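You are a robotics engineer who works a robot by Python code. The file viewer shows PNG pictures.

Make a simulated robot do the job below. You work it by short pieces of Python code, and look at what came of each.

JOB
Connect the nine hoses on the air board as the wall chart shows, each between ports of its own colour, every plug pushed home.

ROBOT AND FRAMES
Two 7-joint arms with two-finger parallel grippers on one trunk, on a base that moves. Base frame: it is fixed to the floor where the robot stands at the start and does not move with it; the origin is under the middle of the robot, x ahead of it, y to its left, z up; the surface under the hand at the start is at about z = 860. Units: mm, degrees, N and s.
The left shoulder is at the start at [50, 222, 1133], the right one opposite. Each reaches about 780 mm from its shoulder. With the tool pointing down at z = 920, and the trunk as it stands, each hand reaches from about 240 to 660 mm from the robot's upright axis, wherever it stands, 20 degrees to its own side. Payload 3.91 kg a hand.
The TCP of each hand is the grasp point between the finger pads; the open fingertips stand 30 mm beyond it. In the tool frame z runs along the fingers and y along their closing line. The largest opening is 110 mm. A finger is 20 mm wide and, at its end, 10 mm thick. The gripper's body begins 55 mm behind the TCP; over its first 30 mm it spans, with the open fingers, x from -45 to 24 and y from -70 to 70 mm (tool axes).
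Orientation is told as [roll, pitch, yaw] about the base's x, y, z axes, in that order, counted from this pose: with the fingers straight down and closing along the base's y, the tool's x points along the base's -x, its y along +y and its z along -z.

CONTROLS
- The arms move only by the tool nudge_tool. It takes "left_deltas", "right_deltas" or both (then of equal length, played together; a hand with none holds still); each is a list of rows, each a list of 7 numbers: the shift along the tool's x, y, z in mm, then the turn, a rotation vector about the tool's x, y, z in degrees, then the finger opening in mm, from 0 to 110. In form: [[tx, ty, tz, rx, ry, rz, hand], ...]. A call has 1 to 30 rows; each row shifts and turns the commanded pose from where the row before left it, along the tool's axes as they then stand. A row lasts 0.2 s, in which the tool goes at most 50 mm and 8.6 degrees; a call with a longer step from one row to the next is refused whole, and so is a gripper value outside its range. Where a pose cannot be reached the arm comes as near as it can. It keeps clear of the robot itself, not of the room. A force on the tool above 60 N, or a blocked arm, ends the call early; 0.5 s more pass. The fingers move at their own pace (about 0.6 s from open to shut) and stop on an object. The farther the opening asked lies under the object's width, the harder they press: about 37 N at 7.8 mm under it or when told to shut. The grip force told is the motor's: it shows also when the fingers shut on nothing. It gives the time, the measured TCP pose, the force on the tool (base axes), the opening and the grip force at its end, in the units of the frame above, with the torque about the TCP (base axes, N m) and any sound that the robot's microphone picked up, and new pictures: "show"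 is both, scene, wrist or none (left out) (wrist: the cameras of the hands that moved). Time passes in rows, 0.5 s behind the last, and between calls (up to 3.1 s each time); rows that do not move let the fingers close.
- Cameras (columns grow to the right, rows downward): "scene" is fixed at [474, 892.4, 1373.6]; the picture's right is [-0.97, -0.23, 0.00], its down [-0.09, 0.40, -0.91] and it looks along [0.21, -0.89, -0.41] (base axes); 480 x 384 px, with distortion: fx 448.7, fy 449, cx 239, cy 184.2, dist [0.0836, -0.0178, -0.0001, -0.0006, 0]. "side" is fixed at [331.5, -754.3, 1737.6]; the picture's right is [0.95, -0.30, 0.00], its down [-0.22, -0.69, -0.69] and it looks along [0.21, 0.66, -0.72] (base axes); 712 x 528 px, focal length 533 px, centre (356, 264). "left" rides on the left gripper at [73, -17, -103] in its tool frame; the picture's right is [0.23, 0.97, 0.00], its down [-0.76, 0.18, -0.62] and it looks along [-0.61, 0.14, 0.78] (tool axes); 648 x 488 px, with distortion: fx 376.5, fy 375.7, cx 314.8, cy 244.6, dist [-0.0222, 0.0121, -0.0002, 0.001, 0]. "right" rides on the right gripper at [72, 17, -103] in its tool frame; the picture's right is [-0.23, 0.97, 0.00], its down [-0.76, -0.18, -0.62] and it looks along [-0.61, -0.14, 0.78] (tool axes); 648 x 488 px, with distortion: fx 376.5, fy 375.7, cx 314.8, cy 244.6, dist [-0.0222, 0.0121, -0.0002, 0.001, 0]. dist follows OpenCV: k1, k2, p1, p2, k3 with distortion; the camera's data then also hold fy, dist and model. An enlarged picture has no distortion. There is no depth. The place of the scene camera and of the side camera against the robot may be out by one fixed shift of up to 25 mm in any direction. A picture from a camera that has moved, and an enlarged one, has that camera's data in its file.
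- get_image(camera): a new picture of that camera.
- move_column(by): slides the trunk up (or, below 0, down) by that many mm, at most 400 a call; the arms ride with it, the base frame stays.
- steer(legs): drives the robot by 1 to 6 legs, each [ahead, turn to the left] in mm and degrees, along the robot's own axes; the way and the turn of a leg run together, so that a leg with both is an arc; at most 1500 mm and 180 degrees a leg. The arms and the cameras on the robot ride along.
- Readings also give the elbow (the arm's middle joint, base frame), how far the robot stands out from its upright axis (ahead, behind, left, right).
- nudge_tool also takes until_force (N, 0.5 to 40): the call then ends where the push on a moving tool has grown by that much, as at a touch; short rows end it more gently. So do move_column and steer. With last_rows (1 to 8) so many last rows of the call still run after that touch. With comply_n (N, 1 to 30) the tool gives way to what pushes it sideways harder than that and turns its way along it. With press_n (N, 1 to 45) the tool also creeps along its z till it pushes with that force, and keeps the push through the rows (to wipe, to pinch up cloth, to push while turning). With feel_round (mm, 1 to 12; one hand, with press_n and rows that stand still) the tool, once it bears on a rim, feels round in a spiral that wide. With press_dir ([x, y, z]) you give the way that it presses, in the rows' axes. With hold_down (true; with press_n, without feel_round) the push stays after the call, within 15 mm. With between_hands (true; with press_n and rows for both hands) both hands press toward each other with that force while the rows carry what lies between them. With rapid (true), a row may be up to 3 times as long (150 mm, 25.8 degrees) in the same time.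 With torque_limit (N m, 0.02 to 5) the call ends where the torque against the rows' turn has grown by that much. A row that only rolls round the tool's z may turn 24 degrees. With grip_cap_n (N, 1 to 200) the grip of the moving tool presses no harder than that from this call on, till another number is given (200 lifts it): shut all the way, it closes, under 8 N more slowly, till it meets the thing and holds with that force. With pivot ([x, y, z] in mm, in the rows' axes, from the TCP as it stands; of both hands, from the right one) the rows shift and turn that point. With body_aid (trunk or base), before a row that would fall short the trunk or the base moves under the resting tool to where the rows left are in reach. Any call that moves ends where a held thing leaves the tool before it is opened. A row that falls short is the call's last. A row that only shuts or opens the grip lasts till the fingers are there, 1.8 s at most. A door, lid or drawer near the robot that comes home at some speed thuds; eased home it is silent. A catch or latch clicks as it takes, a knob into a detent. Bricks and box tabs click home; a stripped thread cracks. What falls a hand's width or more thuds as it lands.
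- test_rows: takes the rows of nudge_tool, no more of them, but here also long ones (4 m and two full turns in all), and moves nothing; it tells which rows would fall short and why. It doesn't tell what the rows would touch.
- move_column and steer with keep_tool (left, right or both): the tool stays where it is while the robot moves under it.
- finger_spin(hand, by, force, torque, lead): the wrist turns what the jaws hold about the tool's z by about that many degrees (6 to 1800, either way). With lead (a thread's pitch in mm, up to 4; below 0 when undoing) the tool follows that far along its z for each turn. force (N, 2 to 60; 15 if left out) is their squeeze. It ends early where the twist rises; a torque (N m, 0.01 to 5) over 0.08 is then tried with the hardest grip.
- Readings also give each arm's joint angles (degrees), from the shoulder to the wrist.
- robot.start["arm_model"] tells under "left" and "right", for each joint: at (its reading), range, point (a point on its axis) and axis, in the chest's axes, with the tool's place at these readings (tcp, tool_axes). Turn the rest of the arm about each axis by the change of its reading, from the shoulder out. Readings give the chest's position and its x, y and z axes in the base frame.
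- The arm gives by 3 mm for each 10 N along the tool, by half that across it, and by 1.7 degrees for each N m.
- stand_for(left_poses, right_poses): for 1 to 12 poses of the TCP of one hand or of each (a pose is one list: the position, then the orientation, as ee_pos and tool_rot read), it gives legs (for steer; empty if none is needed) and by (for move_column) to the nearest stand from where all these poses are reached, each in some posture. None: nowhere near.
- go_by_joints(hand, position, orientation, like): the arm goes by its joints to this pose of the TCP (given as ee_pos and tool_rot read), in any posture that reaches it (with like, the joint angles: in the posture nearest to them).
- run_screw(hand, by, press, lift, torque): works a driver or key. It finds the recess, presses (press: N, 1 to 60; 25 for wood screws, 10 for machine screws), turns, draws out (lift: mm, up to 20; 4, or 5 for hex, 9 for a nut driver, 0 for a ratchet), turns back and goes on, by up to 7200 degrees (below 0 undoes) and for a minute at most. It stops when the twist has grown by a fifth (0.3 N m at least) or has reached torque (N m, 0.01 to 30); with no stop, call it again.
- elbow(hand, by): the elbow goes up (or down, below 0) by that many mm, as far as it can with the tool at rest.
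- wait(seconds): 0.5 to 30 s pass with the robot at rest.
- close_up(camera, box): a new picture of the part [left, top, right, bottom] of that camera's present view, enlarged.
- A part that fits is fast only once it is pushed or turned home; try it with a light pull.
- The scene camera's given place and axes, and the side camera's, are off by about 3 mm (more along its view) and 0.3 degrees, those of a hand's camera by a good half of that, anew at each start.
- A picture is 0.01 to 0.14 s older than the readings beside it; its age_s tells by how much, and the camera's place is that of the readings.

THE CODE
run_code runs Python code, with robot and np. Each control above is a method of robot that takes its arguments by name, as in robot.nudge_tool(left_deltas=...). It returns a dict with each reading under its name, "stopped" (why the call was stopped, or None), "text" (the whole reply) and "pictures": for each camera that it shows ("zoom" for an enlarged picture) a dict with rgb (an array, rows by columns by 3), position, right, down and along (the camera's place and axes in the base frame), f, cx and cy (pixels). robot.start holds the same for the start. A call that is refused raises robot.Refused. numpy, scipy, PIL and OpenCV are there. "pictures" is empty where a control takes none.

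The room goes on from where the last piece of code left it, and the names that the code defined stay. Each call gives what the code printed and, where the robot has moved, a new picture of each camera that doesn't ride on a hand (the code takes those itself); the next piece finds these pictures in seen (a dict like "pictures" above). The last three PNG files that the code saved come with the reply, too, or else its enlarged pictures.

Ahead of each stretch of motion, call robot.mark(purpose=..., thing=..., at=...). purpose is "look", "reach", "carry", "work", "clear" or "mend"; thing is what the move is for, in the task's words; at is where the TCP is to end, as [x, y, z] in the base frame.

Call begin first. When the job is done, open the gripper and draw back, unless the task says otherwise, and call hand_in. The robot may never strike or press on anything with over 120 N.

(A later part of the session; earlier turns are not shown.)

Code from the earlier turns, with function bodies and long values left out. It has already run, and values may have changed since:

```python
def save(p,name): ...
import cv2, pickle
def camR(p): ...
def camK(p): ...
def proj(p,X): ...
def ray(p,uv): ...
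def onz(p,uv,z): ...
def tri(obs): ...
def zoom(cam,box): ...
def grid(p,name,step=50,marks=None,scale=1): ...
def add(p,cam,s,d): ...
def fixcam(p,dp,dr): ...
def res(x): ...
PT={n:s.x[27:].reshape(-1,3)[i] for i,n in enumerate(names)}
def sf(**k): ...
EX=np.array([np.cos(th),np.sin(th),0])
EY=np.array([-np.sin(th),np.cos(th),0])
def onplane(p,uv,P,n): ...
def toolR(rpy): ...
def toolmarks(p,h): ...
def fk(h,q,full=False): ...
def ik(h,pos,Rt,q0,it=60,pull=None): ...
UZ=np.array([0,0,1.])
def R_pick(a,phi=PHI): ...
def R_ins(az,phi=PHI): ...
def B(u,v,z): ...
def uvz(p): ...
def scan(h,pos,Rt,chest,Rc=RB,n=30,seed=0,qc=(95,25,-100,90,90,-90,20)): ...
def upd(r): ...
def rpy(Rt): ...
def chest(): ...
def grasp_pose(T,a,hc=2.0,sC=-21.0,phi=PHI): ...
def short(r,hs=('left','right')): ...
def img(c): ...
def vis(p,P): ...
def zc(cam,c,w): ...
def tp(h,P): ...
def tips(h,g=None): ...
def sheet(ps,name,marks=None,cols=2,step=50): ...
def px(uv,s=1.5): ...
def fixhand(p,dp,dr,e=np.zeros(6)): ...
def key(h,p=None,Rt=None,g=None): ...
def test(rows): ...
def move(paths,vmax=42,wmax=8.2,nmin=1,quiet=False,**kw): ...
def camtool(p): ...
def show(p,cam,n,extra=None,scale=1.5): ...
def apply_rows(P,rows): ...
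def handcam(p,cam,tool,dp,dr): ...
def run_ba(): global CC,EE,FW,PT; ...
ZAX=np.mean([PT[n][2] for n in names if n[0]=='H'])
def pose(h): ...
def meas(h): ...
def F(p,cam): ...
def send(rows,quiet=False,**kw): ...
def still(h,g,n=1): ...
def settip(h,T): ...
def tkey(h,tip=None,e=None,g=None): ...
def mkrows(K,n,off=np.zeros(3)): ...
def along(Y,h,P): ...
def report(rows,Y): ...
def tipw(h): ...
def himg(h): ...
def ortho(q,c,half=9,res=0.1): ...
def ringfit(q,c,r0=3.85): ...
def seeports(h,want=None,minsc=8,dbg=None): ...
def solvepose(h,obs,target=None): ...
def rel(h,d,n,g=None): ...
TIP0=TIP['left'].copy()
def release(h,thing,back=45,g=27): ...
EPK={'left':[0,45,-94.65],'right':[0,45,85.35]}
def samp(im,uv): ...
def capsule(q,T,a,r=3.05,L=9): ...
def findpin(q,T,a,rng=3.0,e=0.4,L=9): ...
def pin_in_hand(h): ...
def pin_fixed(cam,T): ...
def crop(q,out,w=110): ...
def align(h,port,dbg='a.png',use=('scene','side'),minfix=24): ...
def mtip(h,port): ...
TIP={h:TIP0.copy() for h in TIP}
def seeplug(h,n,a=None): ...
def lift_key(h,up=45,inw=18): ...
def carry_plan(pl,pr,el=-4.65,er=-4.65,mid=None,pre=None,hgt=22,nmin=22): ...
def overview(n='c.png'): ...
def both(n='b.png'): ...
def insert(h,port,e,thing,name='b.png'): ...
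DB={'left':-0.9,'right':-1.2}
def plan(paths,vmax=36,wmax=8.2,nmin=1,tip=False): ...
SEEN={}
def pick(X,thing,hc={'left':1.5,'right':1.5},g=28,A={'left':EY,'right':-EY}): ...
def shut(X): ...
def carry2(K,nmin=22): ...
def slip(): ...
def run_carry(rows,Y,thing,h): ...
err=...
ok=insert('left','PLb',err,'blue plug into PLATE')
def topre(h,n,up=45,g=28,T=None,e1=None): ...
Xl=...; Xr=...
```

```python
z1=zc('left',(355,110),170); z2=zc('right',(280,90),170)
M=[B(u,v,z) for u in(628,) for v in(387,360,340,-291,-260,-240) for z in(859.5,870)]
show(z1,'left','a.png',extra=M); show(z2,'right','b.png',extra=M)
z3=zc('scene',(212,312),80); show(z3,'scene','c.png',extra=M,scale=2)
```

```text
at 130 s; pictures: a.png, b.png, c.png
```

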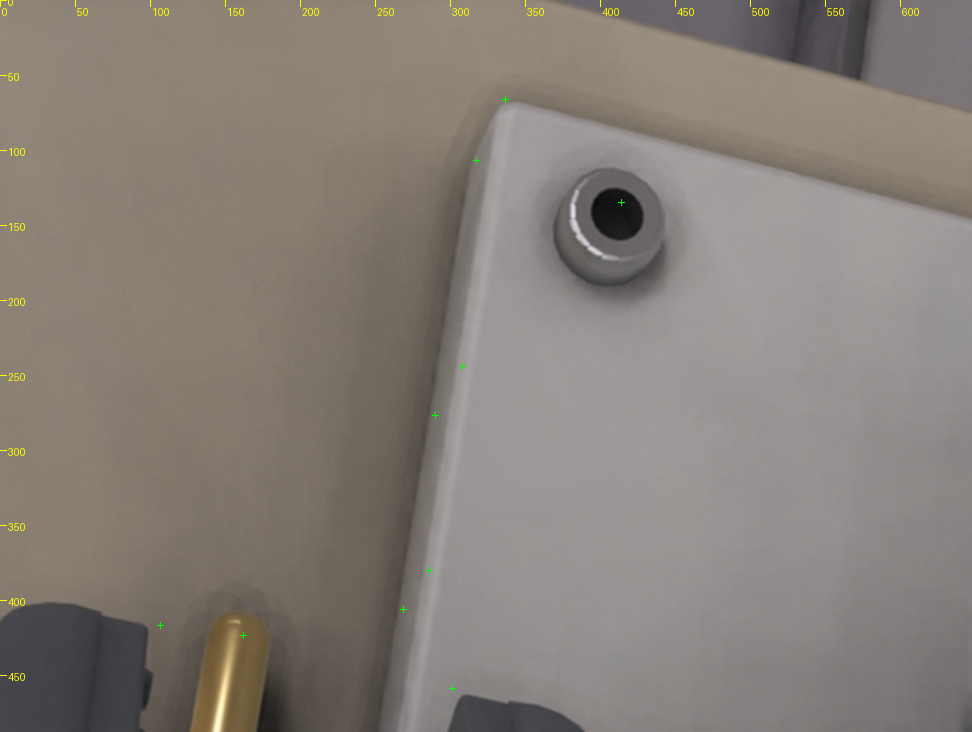

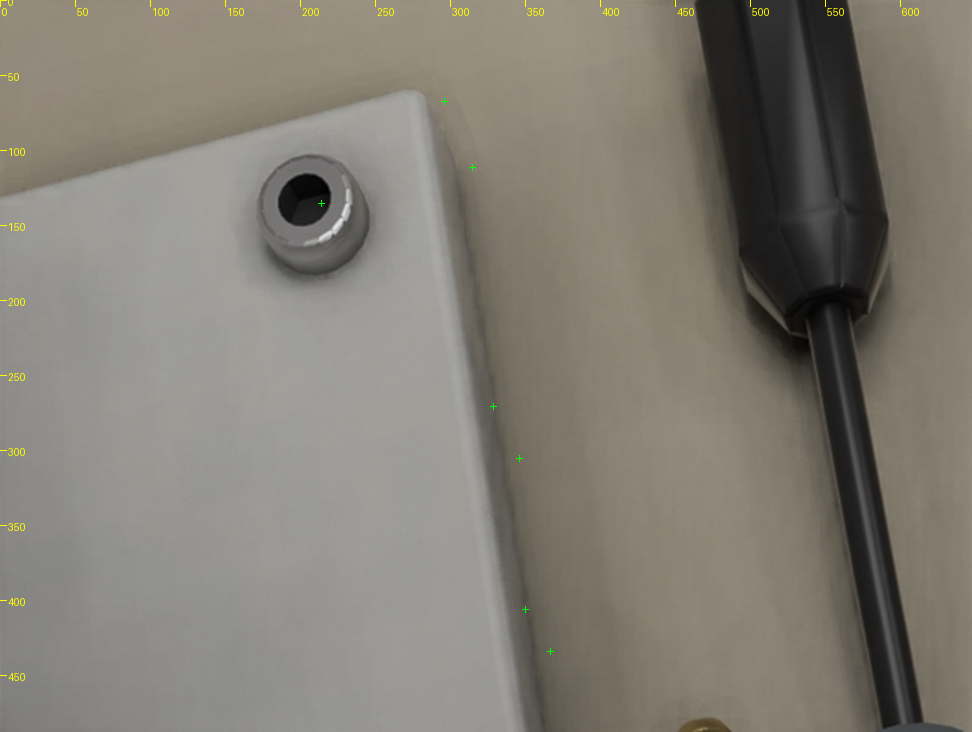

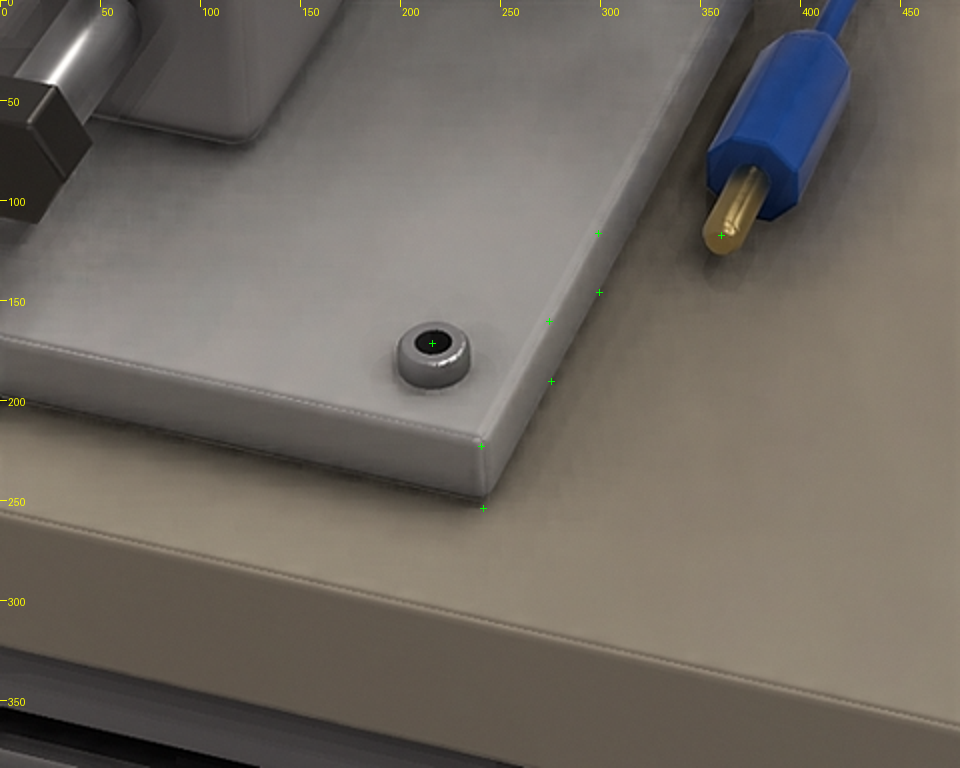

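```python
X8={'left':Xl,'right':Xr}; A8={'left':EY,'right':-EY}
G={h:grasp_pose(X8[h],A8[h],hc=11.8) for h in X8}
robot.mark(purpose='reach',thing='last blue hose, both plugs',at=list(G['left'][0]))
rows,Y=plan({h:[(1,key(h,G[h][0],G[h][1],20))] for h in X8},nmin=5)
r=send(rows)
if not r['stopped'] and all(np.linalg.norm(r[h+'_wrist_force'])<3 for h in X8):
    robot.mark(purpose='work',thing='last blue hose, plugs off the board edge',at=list(G['left'][0]-EX*12.5))
    r=send({h:rel(h,-EX*12.5,4) for h in X8})
def seeplug2(h,T,a,rng=5):
    base=F(himg(h),h); z=zc(h,proj(base,T-a*16)[0],230); q=F(z,h)
    X,sc,out,uv=findpin(q,T,a,rng=rng); X=onz(q,uv,ZAX); im=q['rgb'].copy()
    for u in list(out)+list(proj(q,[X-a*44.5,X-a*11.2])): cv2.circle(im,(int(round(u[0])),int(round(u[1]))),1,(0,255,0),-1)
    print(h,'tip',uvz(X).round(1),'score %.0f'%sc); return X,im,q
Yl,i1,ql_=seeplug2('left',Xl-EX*8,EY); Yr,i2,qr_=seeplug2('right',Xr-EX*8,-EY); save(np.hstack([i1,i2]),'a.png')
```

```text
t=130.9
 l uvz [612.  283.1 898.6] rpy [  0.   45.2 -94.5] F [-0.5  0.3 -0.8] gap 20.6/0N q [  98   18 -126   69   80  -95  -41] elb [ 433  270 1163]
 r uvz [ 613.6 -177.5  899.9] rpy [-0.1 44.8 85.3] F [-0.9 -0.5  0.2] gap 20.4/0N q [  97    4 -128   60   88  -98  -37] elb [ 405 -257 1163]
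 chest [75.5, -1.9, 1135.6] left joints allow a turn about the tool's z of: [130.0, -220.0] | right joints allow a turn about the tool's z of: [210.0, -130.0] | stops so far: 1
   left meas-cmd [ 0.  -0.4 -0.7] [ 0.2 -0.   0.1]
   right meas-cmd [-0.8  0.5  0.6] [ 0.2 -0.1  0. ]
t=132.1
 l uvz [599.4 284.1 898.9] rpy [  0.   45.2 -94.6] F [0.9 0.7 0.3] gap 20.7/0N q [  99   20 -126   73   79  -96  -38] elb [ 430  283 1166]
 r uvz [ 602.8 -177.4  900. ] rpy [-0.2 44.8 85.2] F [0.5 0.  0.5] gap 20.5/1N q [  98    6 -128   65   88  -98  -34] elb [ 405 -262 1163]
 chest [75.5, -2.0, 1135.6] left joints allow a turn about the tool's z of: [130.0, -210.0] | right joints allow a turn about the tool's z of: [200.0, -130.0] | stops so far: 1
   left meas-cmd [ 0.   0.6 -0.4] [ 0.2 -0.   0. ]
   right meas-cmd [0.9 0.6 0.7] [ 0.2 -0.2 -0. ]
left tip [603.6 330.5 866.7] score 26
right tip [ 605.8 -224.4  866.7] score 37
at 132 s; pictures: scene, side, a.png
```

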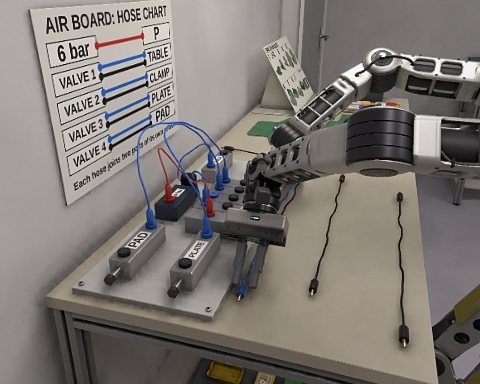

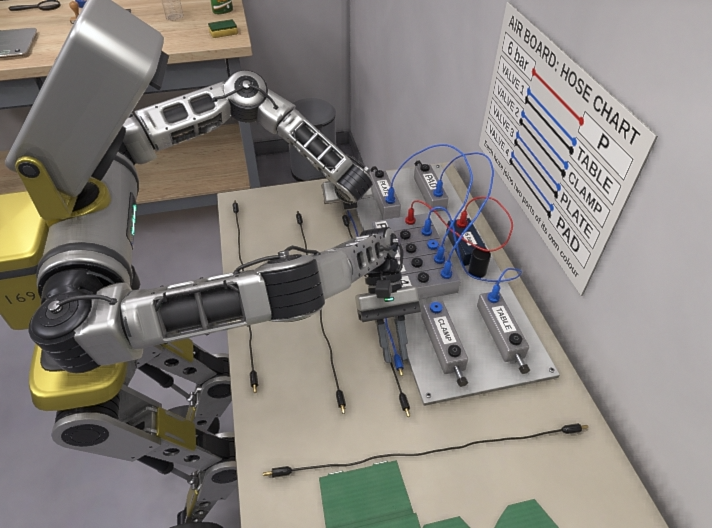

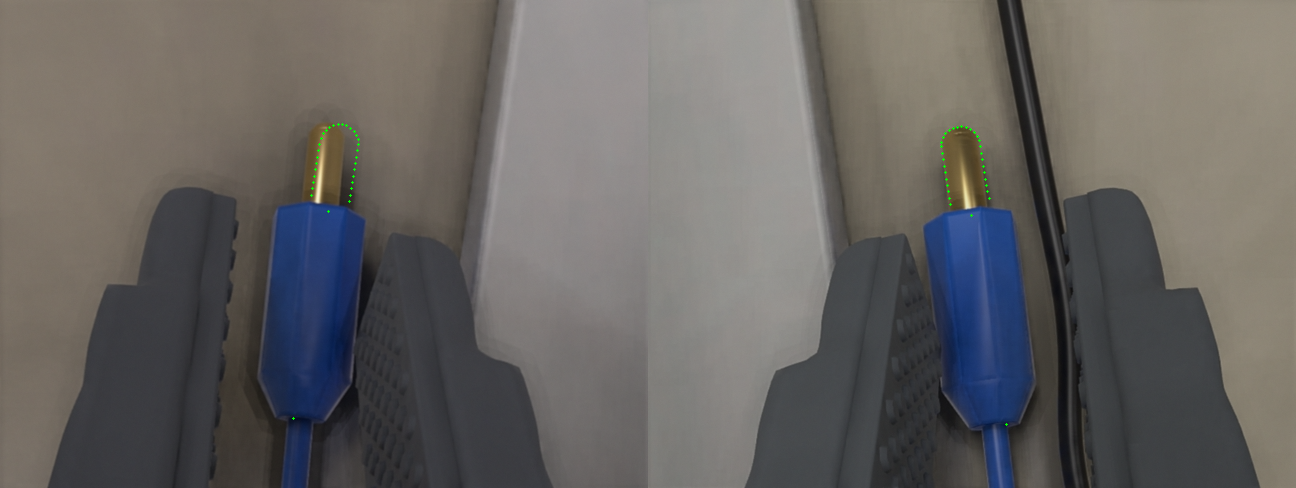

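```python
X8={'left':B(603.2,330.5,ZAX),'right':B(605.7,-224.4,ZAX)}
G={'left':grasp_pose(X8['left'],EY,hc=1.5),'right':grasp_pose(X8['right'],-EY,hc=4.2)}
robot.mark(purpose='reach',thing='last blue hose, both plugs',at=list(G['left'][0]))
rows,Y=plan({h:[(0.45,key(h,G[h][0]*[1,1,0]+UZ*(pose(h)[0][2]-2.5),G[h][1],20)),(1,key(h,G[h][0],G[h][1],20))] for h in X8},nmin=5)
r=send(rows,until_force=5)
if not r['stopped'] and all(np.linalg.norm(r[h+'_wrist_force'])<3.5 for h in X8):
    ok=shut(X8); print(ok)
else:
    save(np.hstack([zc(h,(315,185),230)['rgb'] for h in X8]),'c.png')
```

```text
t=133.4
 l uvz [602.4 283.4 890.1] rpy [  0.1  45.1 -94.6] F [ 0.4 -0.1  0.1] gap 20.4/0N q [  97   19 -126   71   79  -95  -39] elb [ 433  281 1158]
 r uvz [ 606.8 -178.9  892.8] rpy [-0.1 44.8 85.2] F [-0.7  0.1  1.3] gap 20.5/0N q [  97    6 -128   63   88  -97  -35] elb [ 404 -262 1158]
 chest [75.5, -1.9, 1135.6] left joints allow a turn about the tool's z of: [130.0, -210.0] | right joints allow a turn about the tool's z of: [200.0, -130.0] | stops so far: 1
   left meas-cmd [-0.8 -0.8  1.1] [ 0.1 -0.1 -0. ]
   right meas-cmd [ 1.1 -0.8  1.1] [ 0.2 -0.1 -0.1]
shut [(13.0, 37.1, array([0.4, 0.6, 0.3])), (12.9, 37.3, array([ 0.4,  0. , -0.9]))]
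left tip [17.04  0.   48.49] seen [17.02 -0.6  48.47] 34
right tip [15.13  0.   50.4 ] seen [14.68 -0.4  49.95] 46
True
at 134 s; pictures: scene, side, c.png
```

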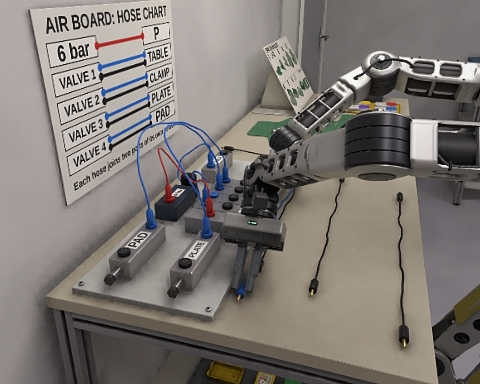

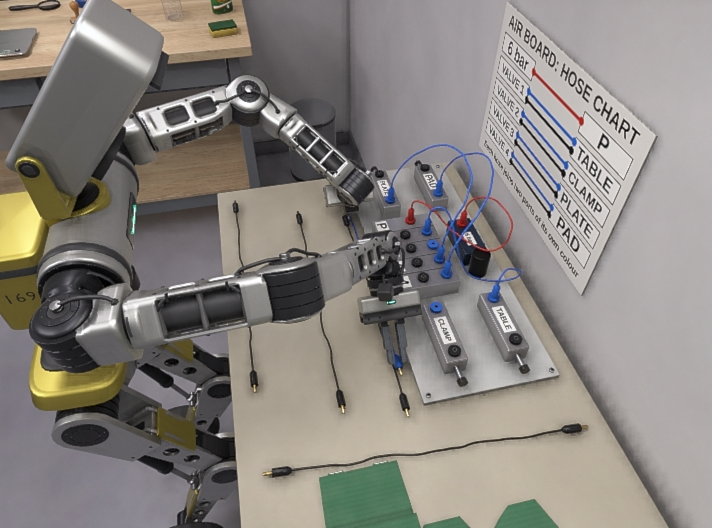

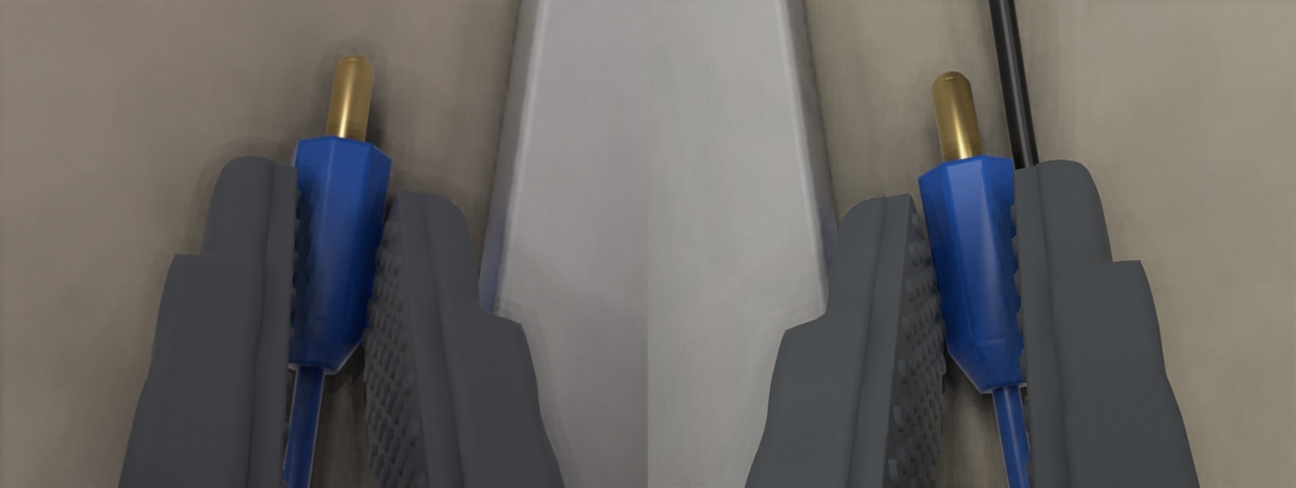

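```python
rows,Y=carry2({'left':[(0.46,(590,150,1000),-5,-48),(0.72,(690,52,995),-33,-11),(0.88,(738,48,970),-39,-7),(1,PT['2b']+UZ*22,-45,-6)],
               'right':[(0.46,(610,-268,1000),-5,44),(0.72,(745,-332,1005),-34,8),(0.88,(735,-205,980),-37,10),(1,PT['CLb']+UZ*22,-45,14)]})
report(rows,Y); print([uvz(p).round().tolist() for p in along(Y,'left',TIP['left'])])
robot.mark(purpose='carry',thing='blue hose to valve 2 and CLAMP',at=list(Y['left'][-1][:3]))
r=send({h:v[:2] for h,v in rows.items()})
save(np.hstack([zc(h,(315,185),260)['rgb'] for h in X8]),'a.png'); save(zc('side',(400,365),130),'b.png')
```

```text
rows 25 every row is in reach
root dist [466. 461. 445. 427. 415. 406. 398. 391. 385. 381. 378. 377. 379. 382. 384. 386. 388. 385. 348. 312. 277. 242. 213. 193. 182. 177.]
wrist dist [194. 189. 187. 206. 234. 265. 296. 326. 356. 385. 411. 433. 450. 458. 460. 455. 443. 426. 388. 352. 317. 284. 257. 241. 233. 229.]
left tip z [ 867.  879.  897.  912.  926.  941.  956.  970.  982.  992.  999. 1000. 1000.  999.  999.  998.  997.  995.  988.  982.  976.  968.  958.  950.  945.  942.]
right tip z [ 867.  879.  897.  912.  926.  941.  955.  969.  981.  991.  998. 1001. 1002. 1003. 1003. 1004. 1005. 1005. 1000.  993.  986.  977.  965.  954.  946.  942.]
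[[603.0, 330.0, 867.0], [603.0, 328.0, 879.0], [603.0, 321.0, 897.0], [603.0, 312.0, 912.0], [603.0, 301.0, 926.0], [601.0, 282.0, 941.0], [599.0, 261.0, 956.0], [595.0, 237.0, 970.0], [593.0, 212.0, 982.0], [590.0, 187.0, 992.0], [590.0, 163.0, 999.0], [591.0, 142.0, 1000.0], [599.0, 124.0, 1000.0], [611.0, 107.0, 999.0], [626.0, 92.0, 999.0], [643.0, 77.0, 998.0], [664.0, 63.0, 997.0], [691.0, 52.0, 995.0], [712.0, 49.0, 988.0], [723.0, 49.0, 982.0], [732.0, 48.0, 976.0], [740.0, 48.0, 968.0], [747.0, 48.0, 958.0], [750.0, 48.0, 950.0], [752.0, 48.0, 945.0], [752.0, 48.0, 942.0]]
t=135.2
 l uvz [604.4 276.5 922.8] rpy [ -0.1  42.5 -92.9] F [0.1 0.4 0.2] gap 13.0/37N q [ 101   20 -124   72   82  -98  -40] elb [ 430  284 1172]
 r uvz [ 607.8 -168.3  925.5] rpy [ 0.1 42.6 83.7] F [0.1 0.2 0.9] gap 12.7/37N q [ 101    5 -126   63   92  -99  -36] elb [ 400 -258 1178]
 chest [75.1, -2.6, 1132.3] left joints allow a turn about the tool's z of: [130.0, -210.0] | right joints allow a turn about the tool's z of: [210.0, -130.0] | stops so far: 1
   left meas-cmd [-0.2  0.5  1.3] [-0.1  0.1  0.1]
   right meas-cmd [ 0.7 -0.6  1.3] [0.  0.1 0.1]
at 135 s; pictures: scene, side, a.png, b.png
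```

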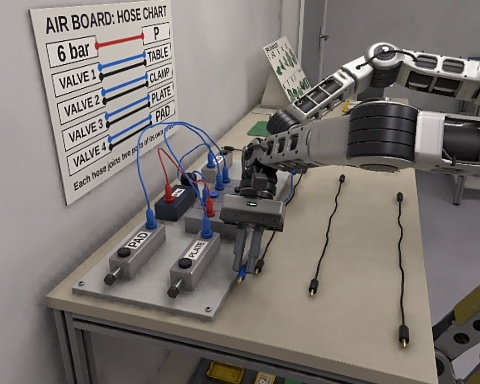

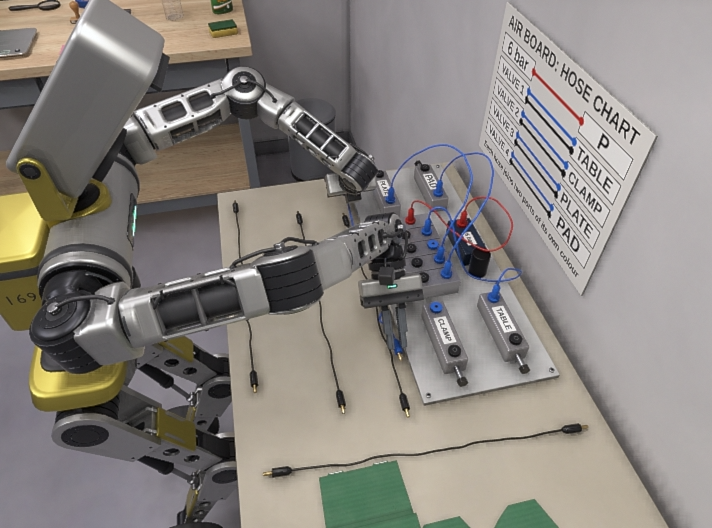

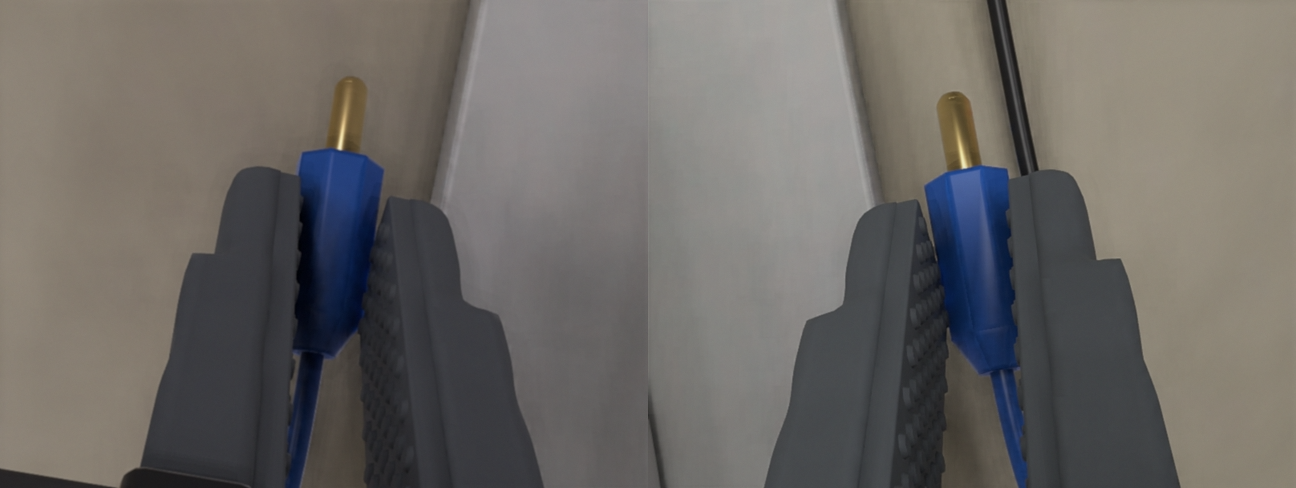

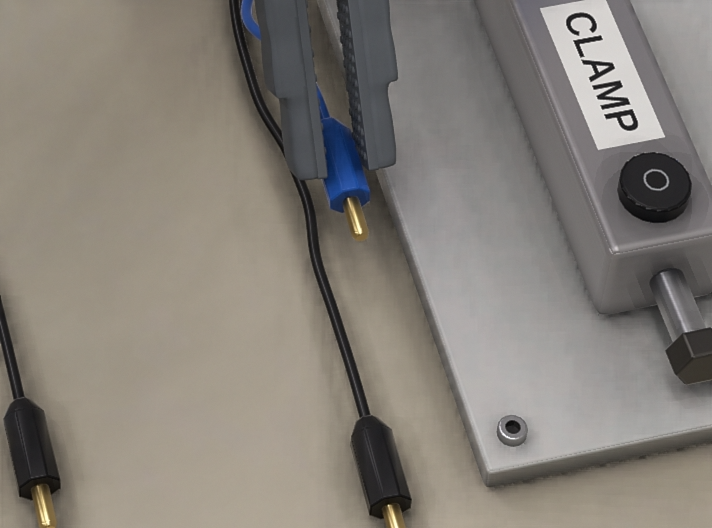

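```python
rest={h:v[2:] for h,v in rows.items()}; t=test(rest)['text']; print(t)
if t.startswith('every'):
    r=send(rest); slip(); DB['left']=-0.5
    err=align('left','2b'); both(); overview()
```

```text
every row is in reach
t=140.2
 l uvz [729.3  48.1 987.9] rpy [  0.4 -45.2  -6.4] F [0.7 0.4 0. ] gap 13.0/37N q [ 102   10 -114   70   65  -53   73] elb [ 434  228 1194]
 r uvz [ 677.7 -129.8  991. ] rpy [  0.4 -45.   13.9] F [0.3 0.1 0. ] gap 12.7/37N q [ 107   38 -116   95   65  -41   56] elb [ 334 -411 1200]
 chest [75.2, -2.1, 1136.5] left joints allow a turn about the tool's z of: [250.0, -160.0] | right joints allow a turn about the tool's z of: [130.0, -240.0] | stops so far: 1
   left meas-cmd [-0.8 -0.4 -0.8] [ 0.3 -0.2 -0.1]
   right meas-cmd [-1.2  0.1  2.3] [0.3 0.1 0.2]
left slip [0.17 0.4  0.17] 37 | right slip [-0.15 -0.1  -0.15] 48 | 
tip in tool [17.19 -0.2  48.64] score 37; [('1k', (0.7, -0.0), 54), ('2b', (0.7, 0.3), 71)]
  scene [ 0.6 -0.   0.5] score 31 used;  side [0.2 0.5 0.6] score 13 not used;
  tip error [-0.94 -0.25  0.07] depth -0.15 rot [ 0.    0.02 -0.04] max res 1.0
at 140 s; pictures: scene, side, a.png, b.png, c.png
```

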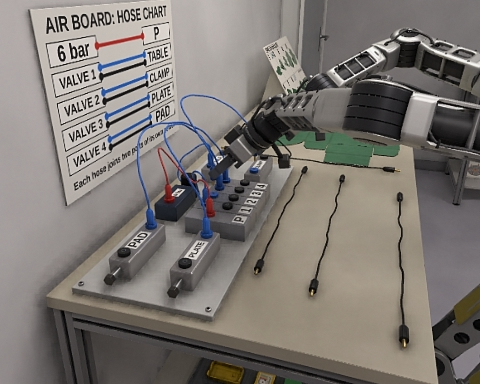

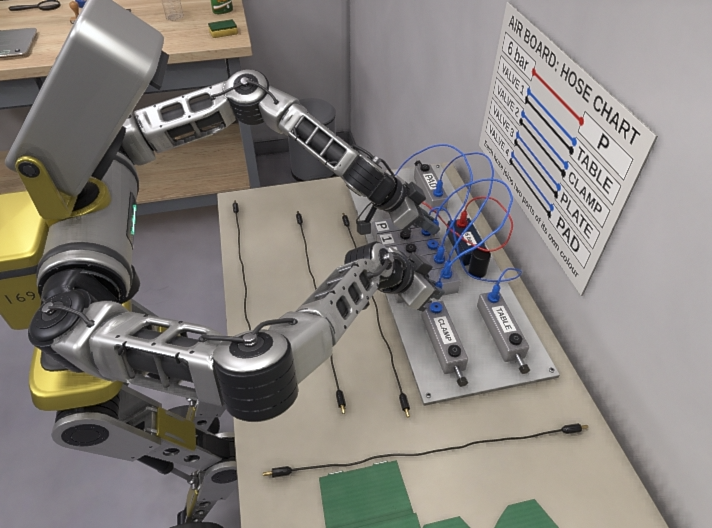

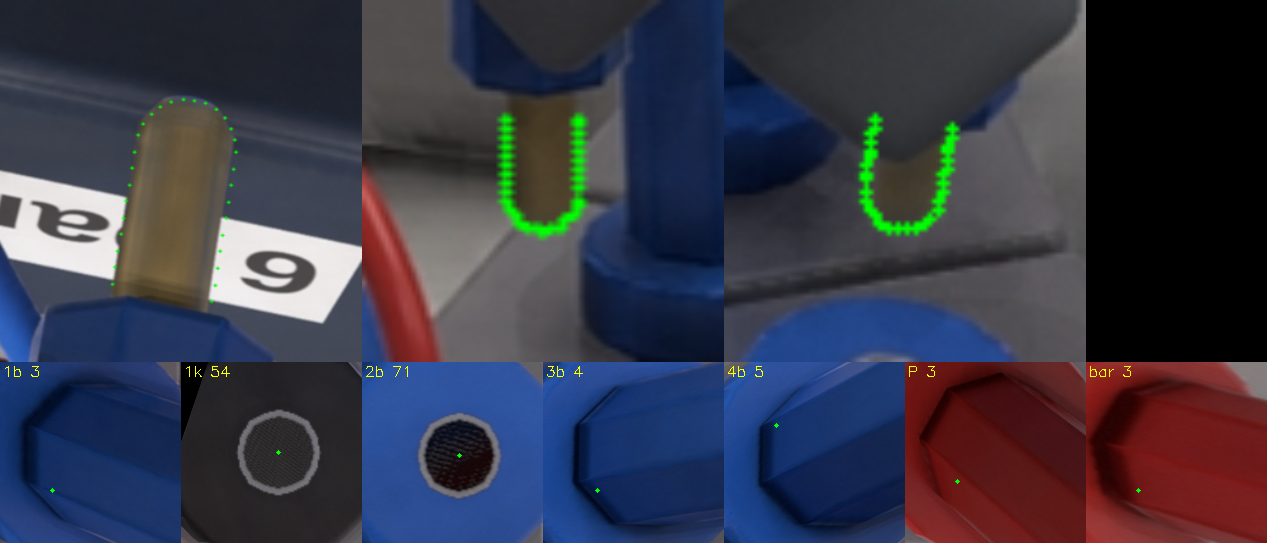

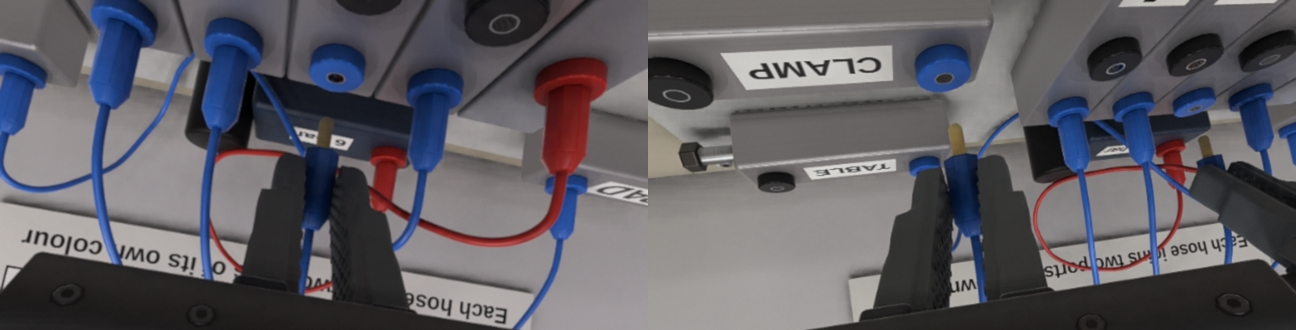

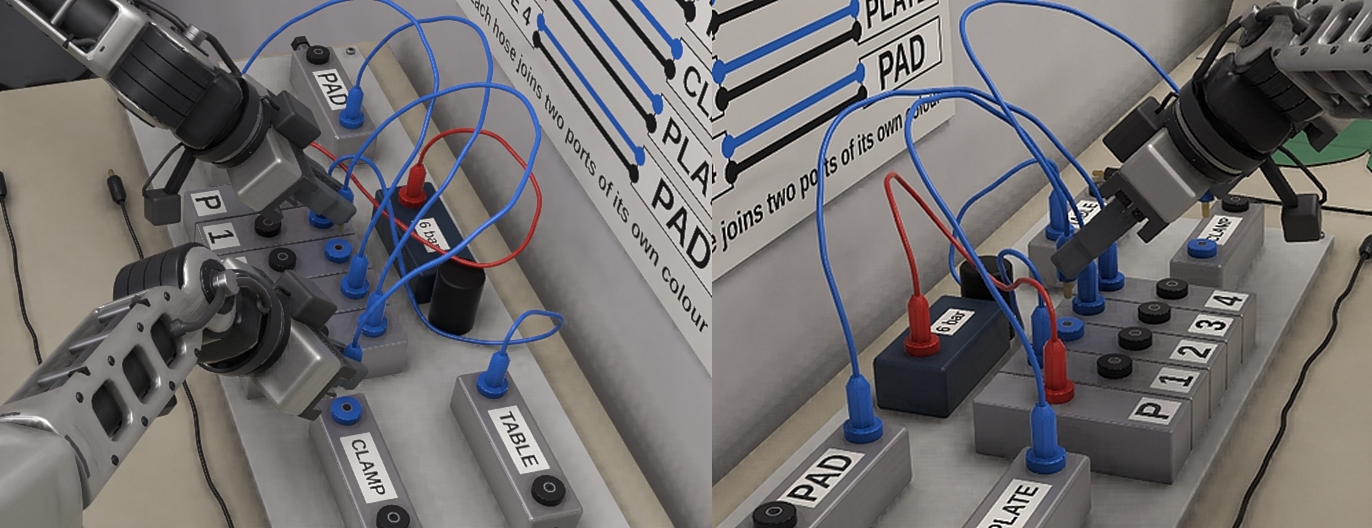

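```python
ok=insert('left','2b',err,'blue plug into valve 2'); print(ok)
if ok:
    r=release('left','blue plug in valve 2',back=50)
    err=align('right','CLb')
```

```text
entry [0.7 0.7 0.3] [-1.6  0.  -0.6] None
push [-2.5  2.3 18. ] [  0.5  -0.4 -13.6] snap None ['heard: snap']
pull [ 2.8 -1.9 -3.6] [  1.4  -0.1 -12.2] []
True
t=146.3
 l uvz [695.1  49.8 992.3] rpy [  0.1 -45.1  -6.2] F [-0.9 -0.4  0.3] gap 27.8/0N q [ 106   14 -114   81   62  -57   80] elb [ 428  248 1203]
 chest [75.0, -1.9, 1133.4] left joints allow a turn about the tool's z of: [260.0, -160.0] | stops so far: 1
   left meas-cmd [-0.6  0.1 -0.9] [ 0.1 -0.1 -0.1]
tip in tool [14.53 -0.4  49.8 ] score 48; [('3k', (-1.1, -3.6), 72), ('4k', (-1.0, -2.6), 77), ('CLb', (-0.6, -1.2), 47), ('CLk', (-0.2, 0.2), 73)]
  scene [ 2.   0.9 -0.7] score 7 not used;  side [ 0.7 -2.9 -2. ] score 10 not used;
  tip error [-2.67  0.29  1.31] depth -1.20 rot [ 0.12  0.01 -0.02] max res 1.8
at 146 s; pictures: scene, side, b.png, a.png
```

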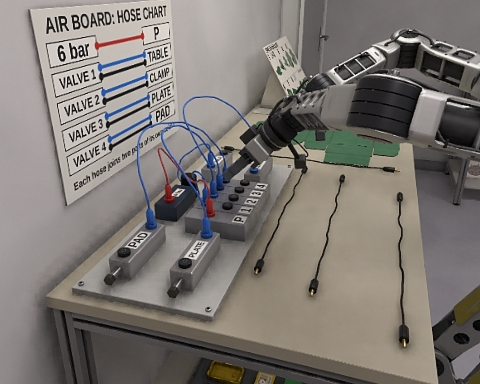

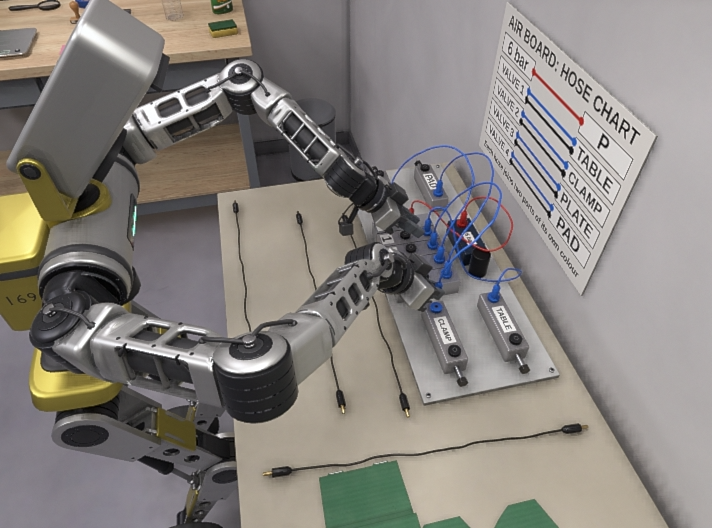

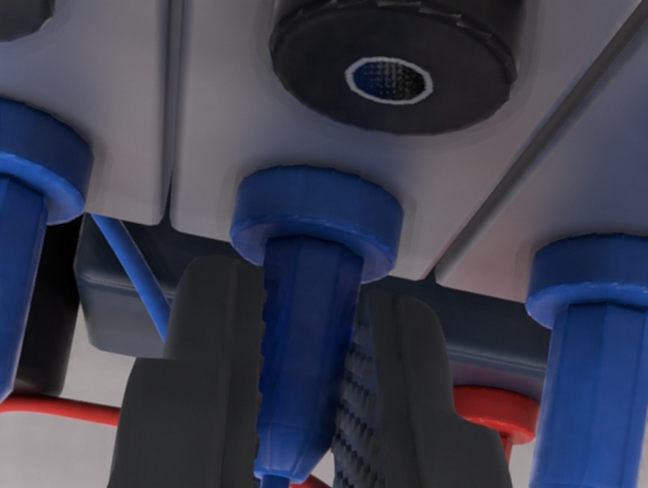

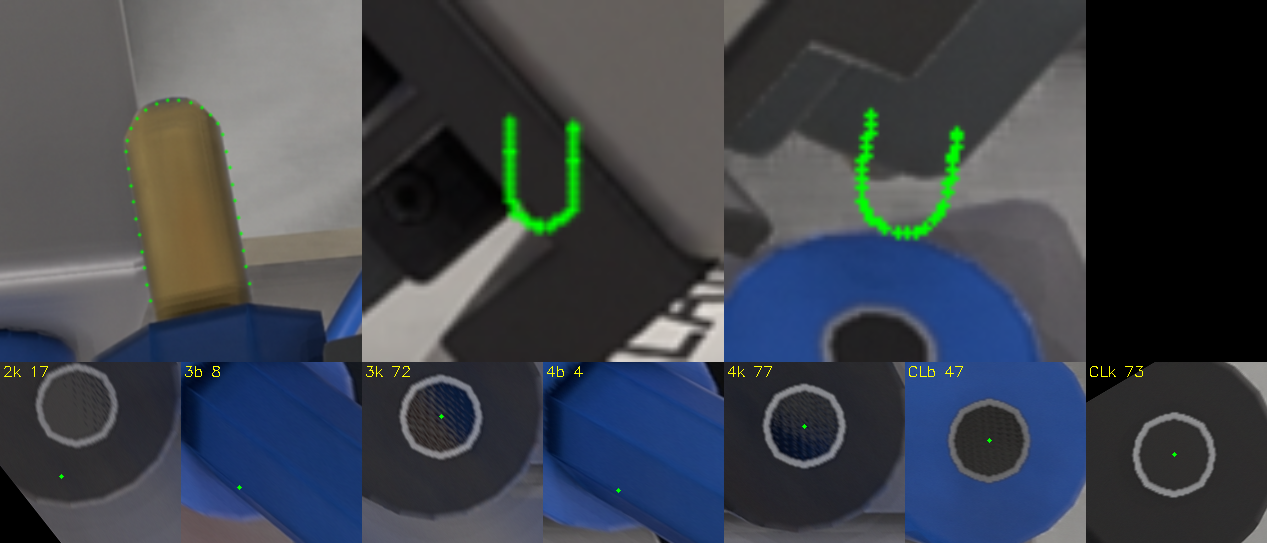

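```python
rows,Y=plan({'left':topre('left','H4l')},tip=True); t=test(rows)['text']; print(t,len(rows['left']))
print(np.linalg.norm(along(Y,'left',np.array([0,0,-190.]))-tp('right',[0,0,-190])[0],axis=1).round())
if t.startswith('every'):
    robot.mark(purpose='reach',thing='black hose, left plug',at=list(Y['left'][-1][:3]))
    r=send(rows)
    err=align('right','CLb'); Xl,i1=seeplug('left','H4l'); save(i1,'b.png')
```

```text
every row is in reach 19
[226. 232. 246. 268. 288. 304. 320. 336. 348. 357. 361. 358. 348. 334. 320. 307. 295. 289. 286. 285.]
t=150.5
 l uvz [485.9 234.1 933.6] rpy [ -0.1  45.2 -94.8] F [-0.5 -0.7 -0.2] gap 27.8/0N q [ 108   23 -125  105   88 -104  -16] elb [ 418  303 1209]
 chest [75.6, -2.3, 1130.0] left joints allow a turn about the tool's z of: [150.0, -180.0] | stops so far: 1
   left meas-cmd [ 1.1  0.6 -0.4] [ 0.2  0.1 -0.1]
tip in tool [14.53 -0.4  49.8 ] score 48; [('3k', (-1.1, -3.8), 82), ('4k', (-1.1, -2.9), 81), ('CLb', (-0.7, -1.4), 54), ('CLk', (-0.3, 0.1), 72)]
  scene [ 0.1 -0.3  0.9] score 53 used;  side [ 2.9 -0.9  0.4] score 10 not used;
  tip error [-2.74  0.45  1.42] depth -1.21 rot [ 0.11  0.01 -0.02] max res 1.9
H4l offset [-0.6 -0.2 -0. ] score 37
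at 151 s; pictures: scene, side, a.png, b.png
```

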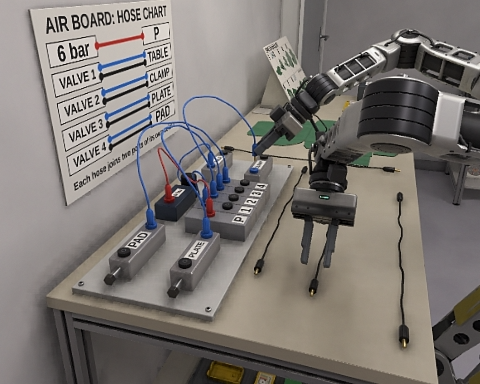

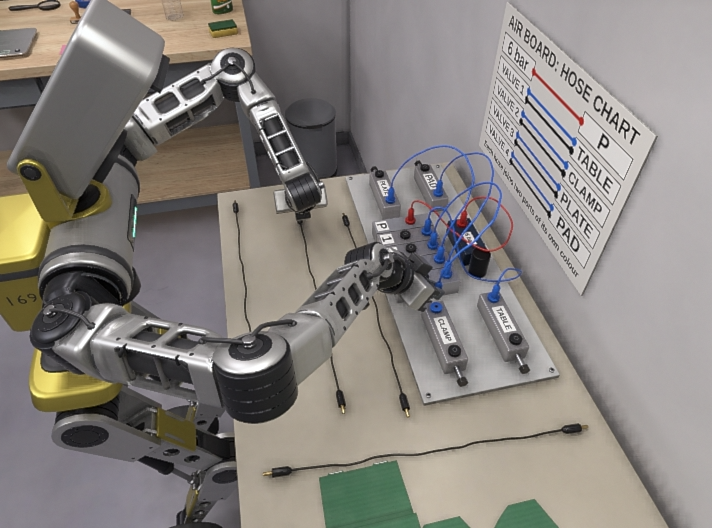

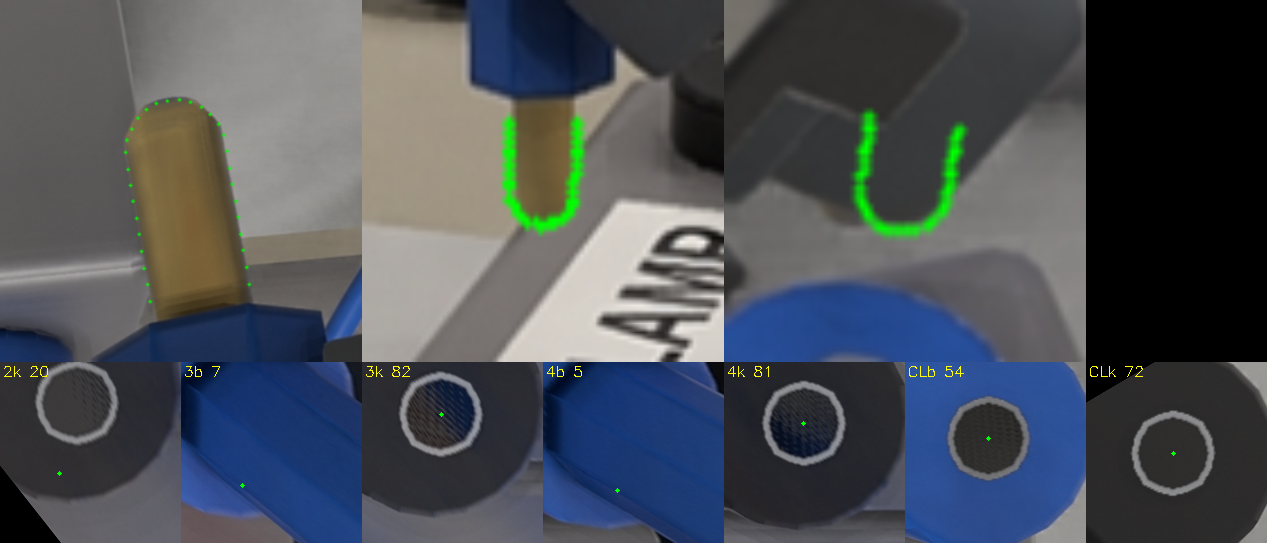

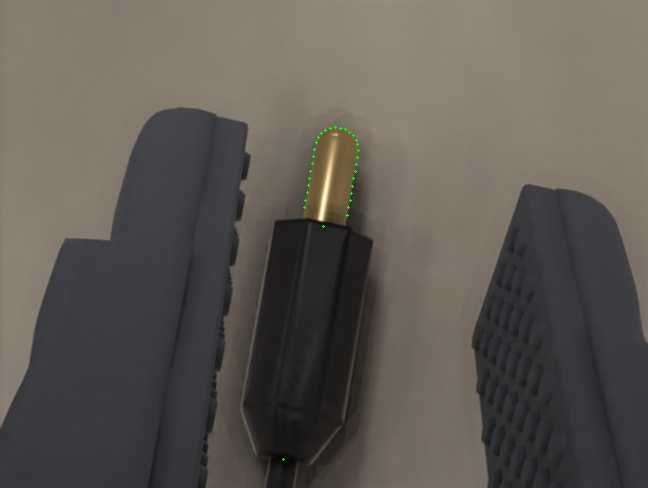

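```python
ok=insert('right','CLb',err,'blue plug into CLAMP'); print(ok)
if ok:
    r=release('right','blue plug in CLAMP',back=50)
    rows,Y=plan({'right':topre('right','H4r')},tip=True); t=test(rows)['text']; print(t,len(rows['right']))
    if t.startswith('every'):
        robot.mark(purpose='reach',thing='black hose, right plug',at=list(Y['right'][-1][:3]))
        r=send(rows)
        Xl,i1=seeplug('left','H4l'); Xr,i2=seeplug('right','H4r'); save(np.hstack([i1,i2]),'a.png')
overview()
```

```text
entry [ 0.3  0.6 -0.2] [ 2.6 -1.3  0.9] None
push [-4.4 -0.8 15.2] [  2.6   0.4 -12.7] snap None ['heard: snap']
pull [-0.4  2.8 -4.5] [  1.2  -0.6 -13.5] []
True
t=156.0
 r uvz [ 646.5 -141.   990.1] rpy [  0.4 -45.   13.9] F [-0.7 -1.  -0.6] gap 27.6/0N q [ 107   44 -114  104   61  -44   59] elb [ 319 -436 1199]
 chest [76.0, -2.9, 1132.4] right joints allow a turn about the tool's z of: [130.0, -250.0] | stops so far: 1
   right meas-cmd [-1.5  0.3 -0.7] [0.3 0.1 0.2]
every row is in reach 17
t=159.8
 r uvz [ 485.3 -228.2  933.3] rpy [ 0.1 45.3 85.6] F [ 1.  -0.6  1.1] gap 27.6/0N q [ 112   23 -130  106   91  -99  -15] elb [ 365 -346 1226]
 chest [75.1, -1.5, 1132.9] right joints allow a turn about the tool's z of: [190.0, -150.0] | stops so far: 1
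   right meas-cmd [ 0.4  0.9 -0.7] [-0.3  0.1  0.2]
H4l offset [-0.3  0.  -0. ] score 37
H4r offset [ 0.8 -0.7 -0.1] score 42
at 160 s; pictures: scene, side, b.png, a.png, c.png
```

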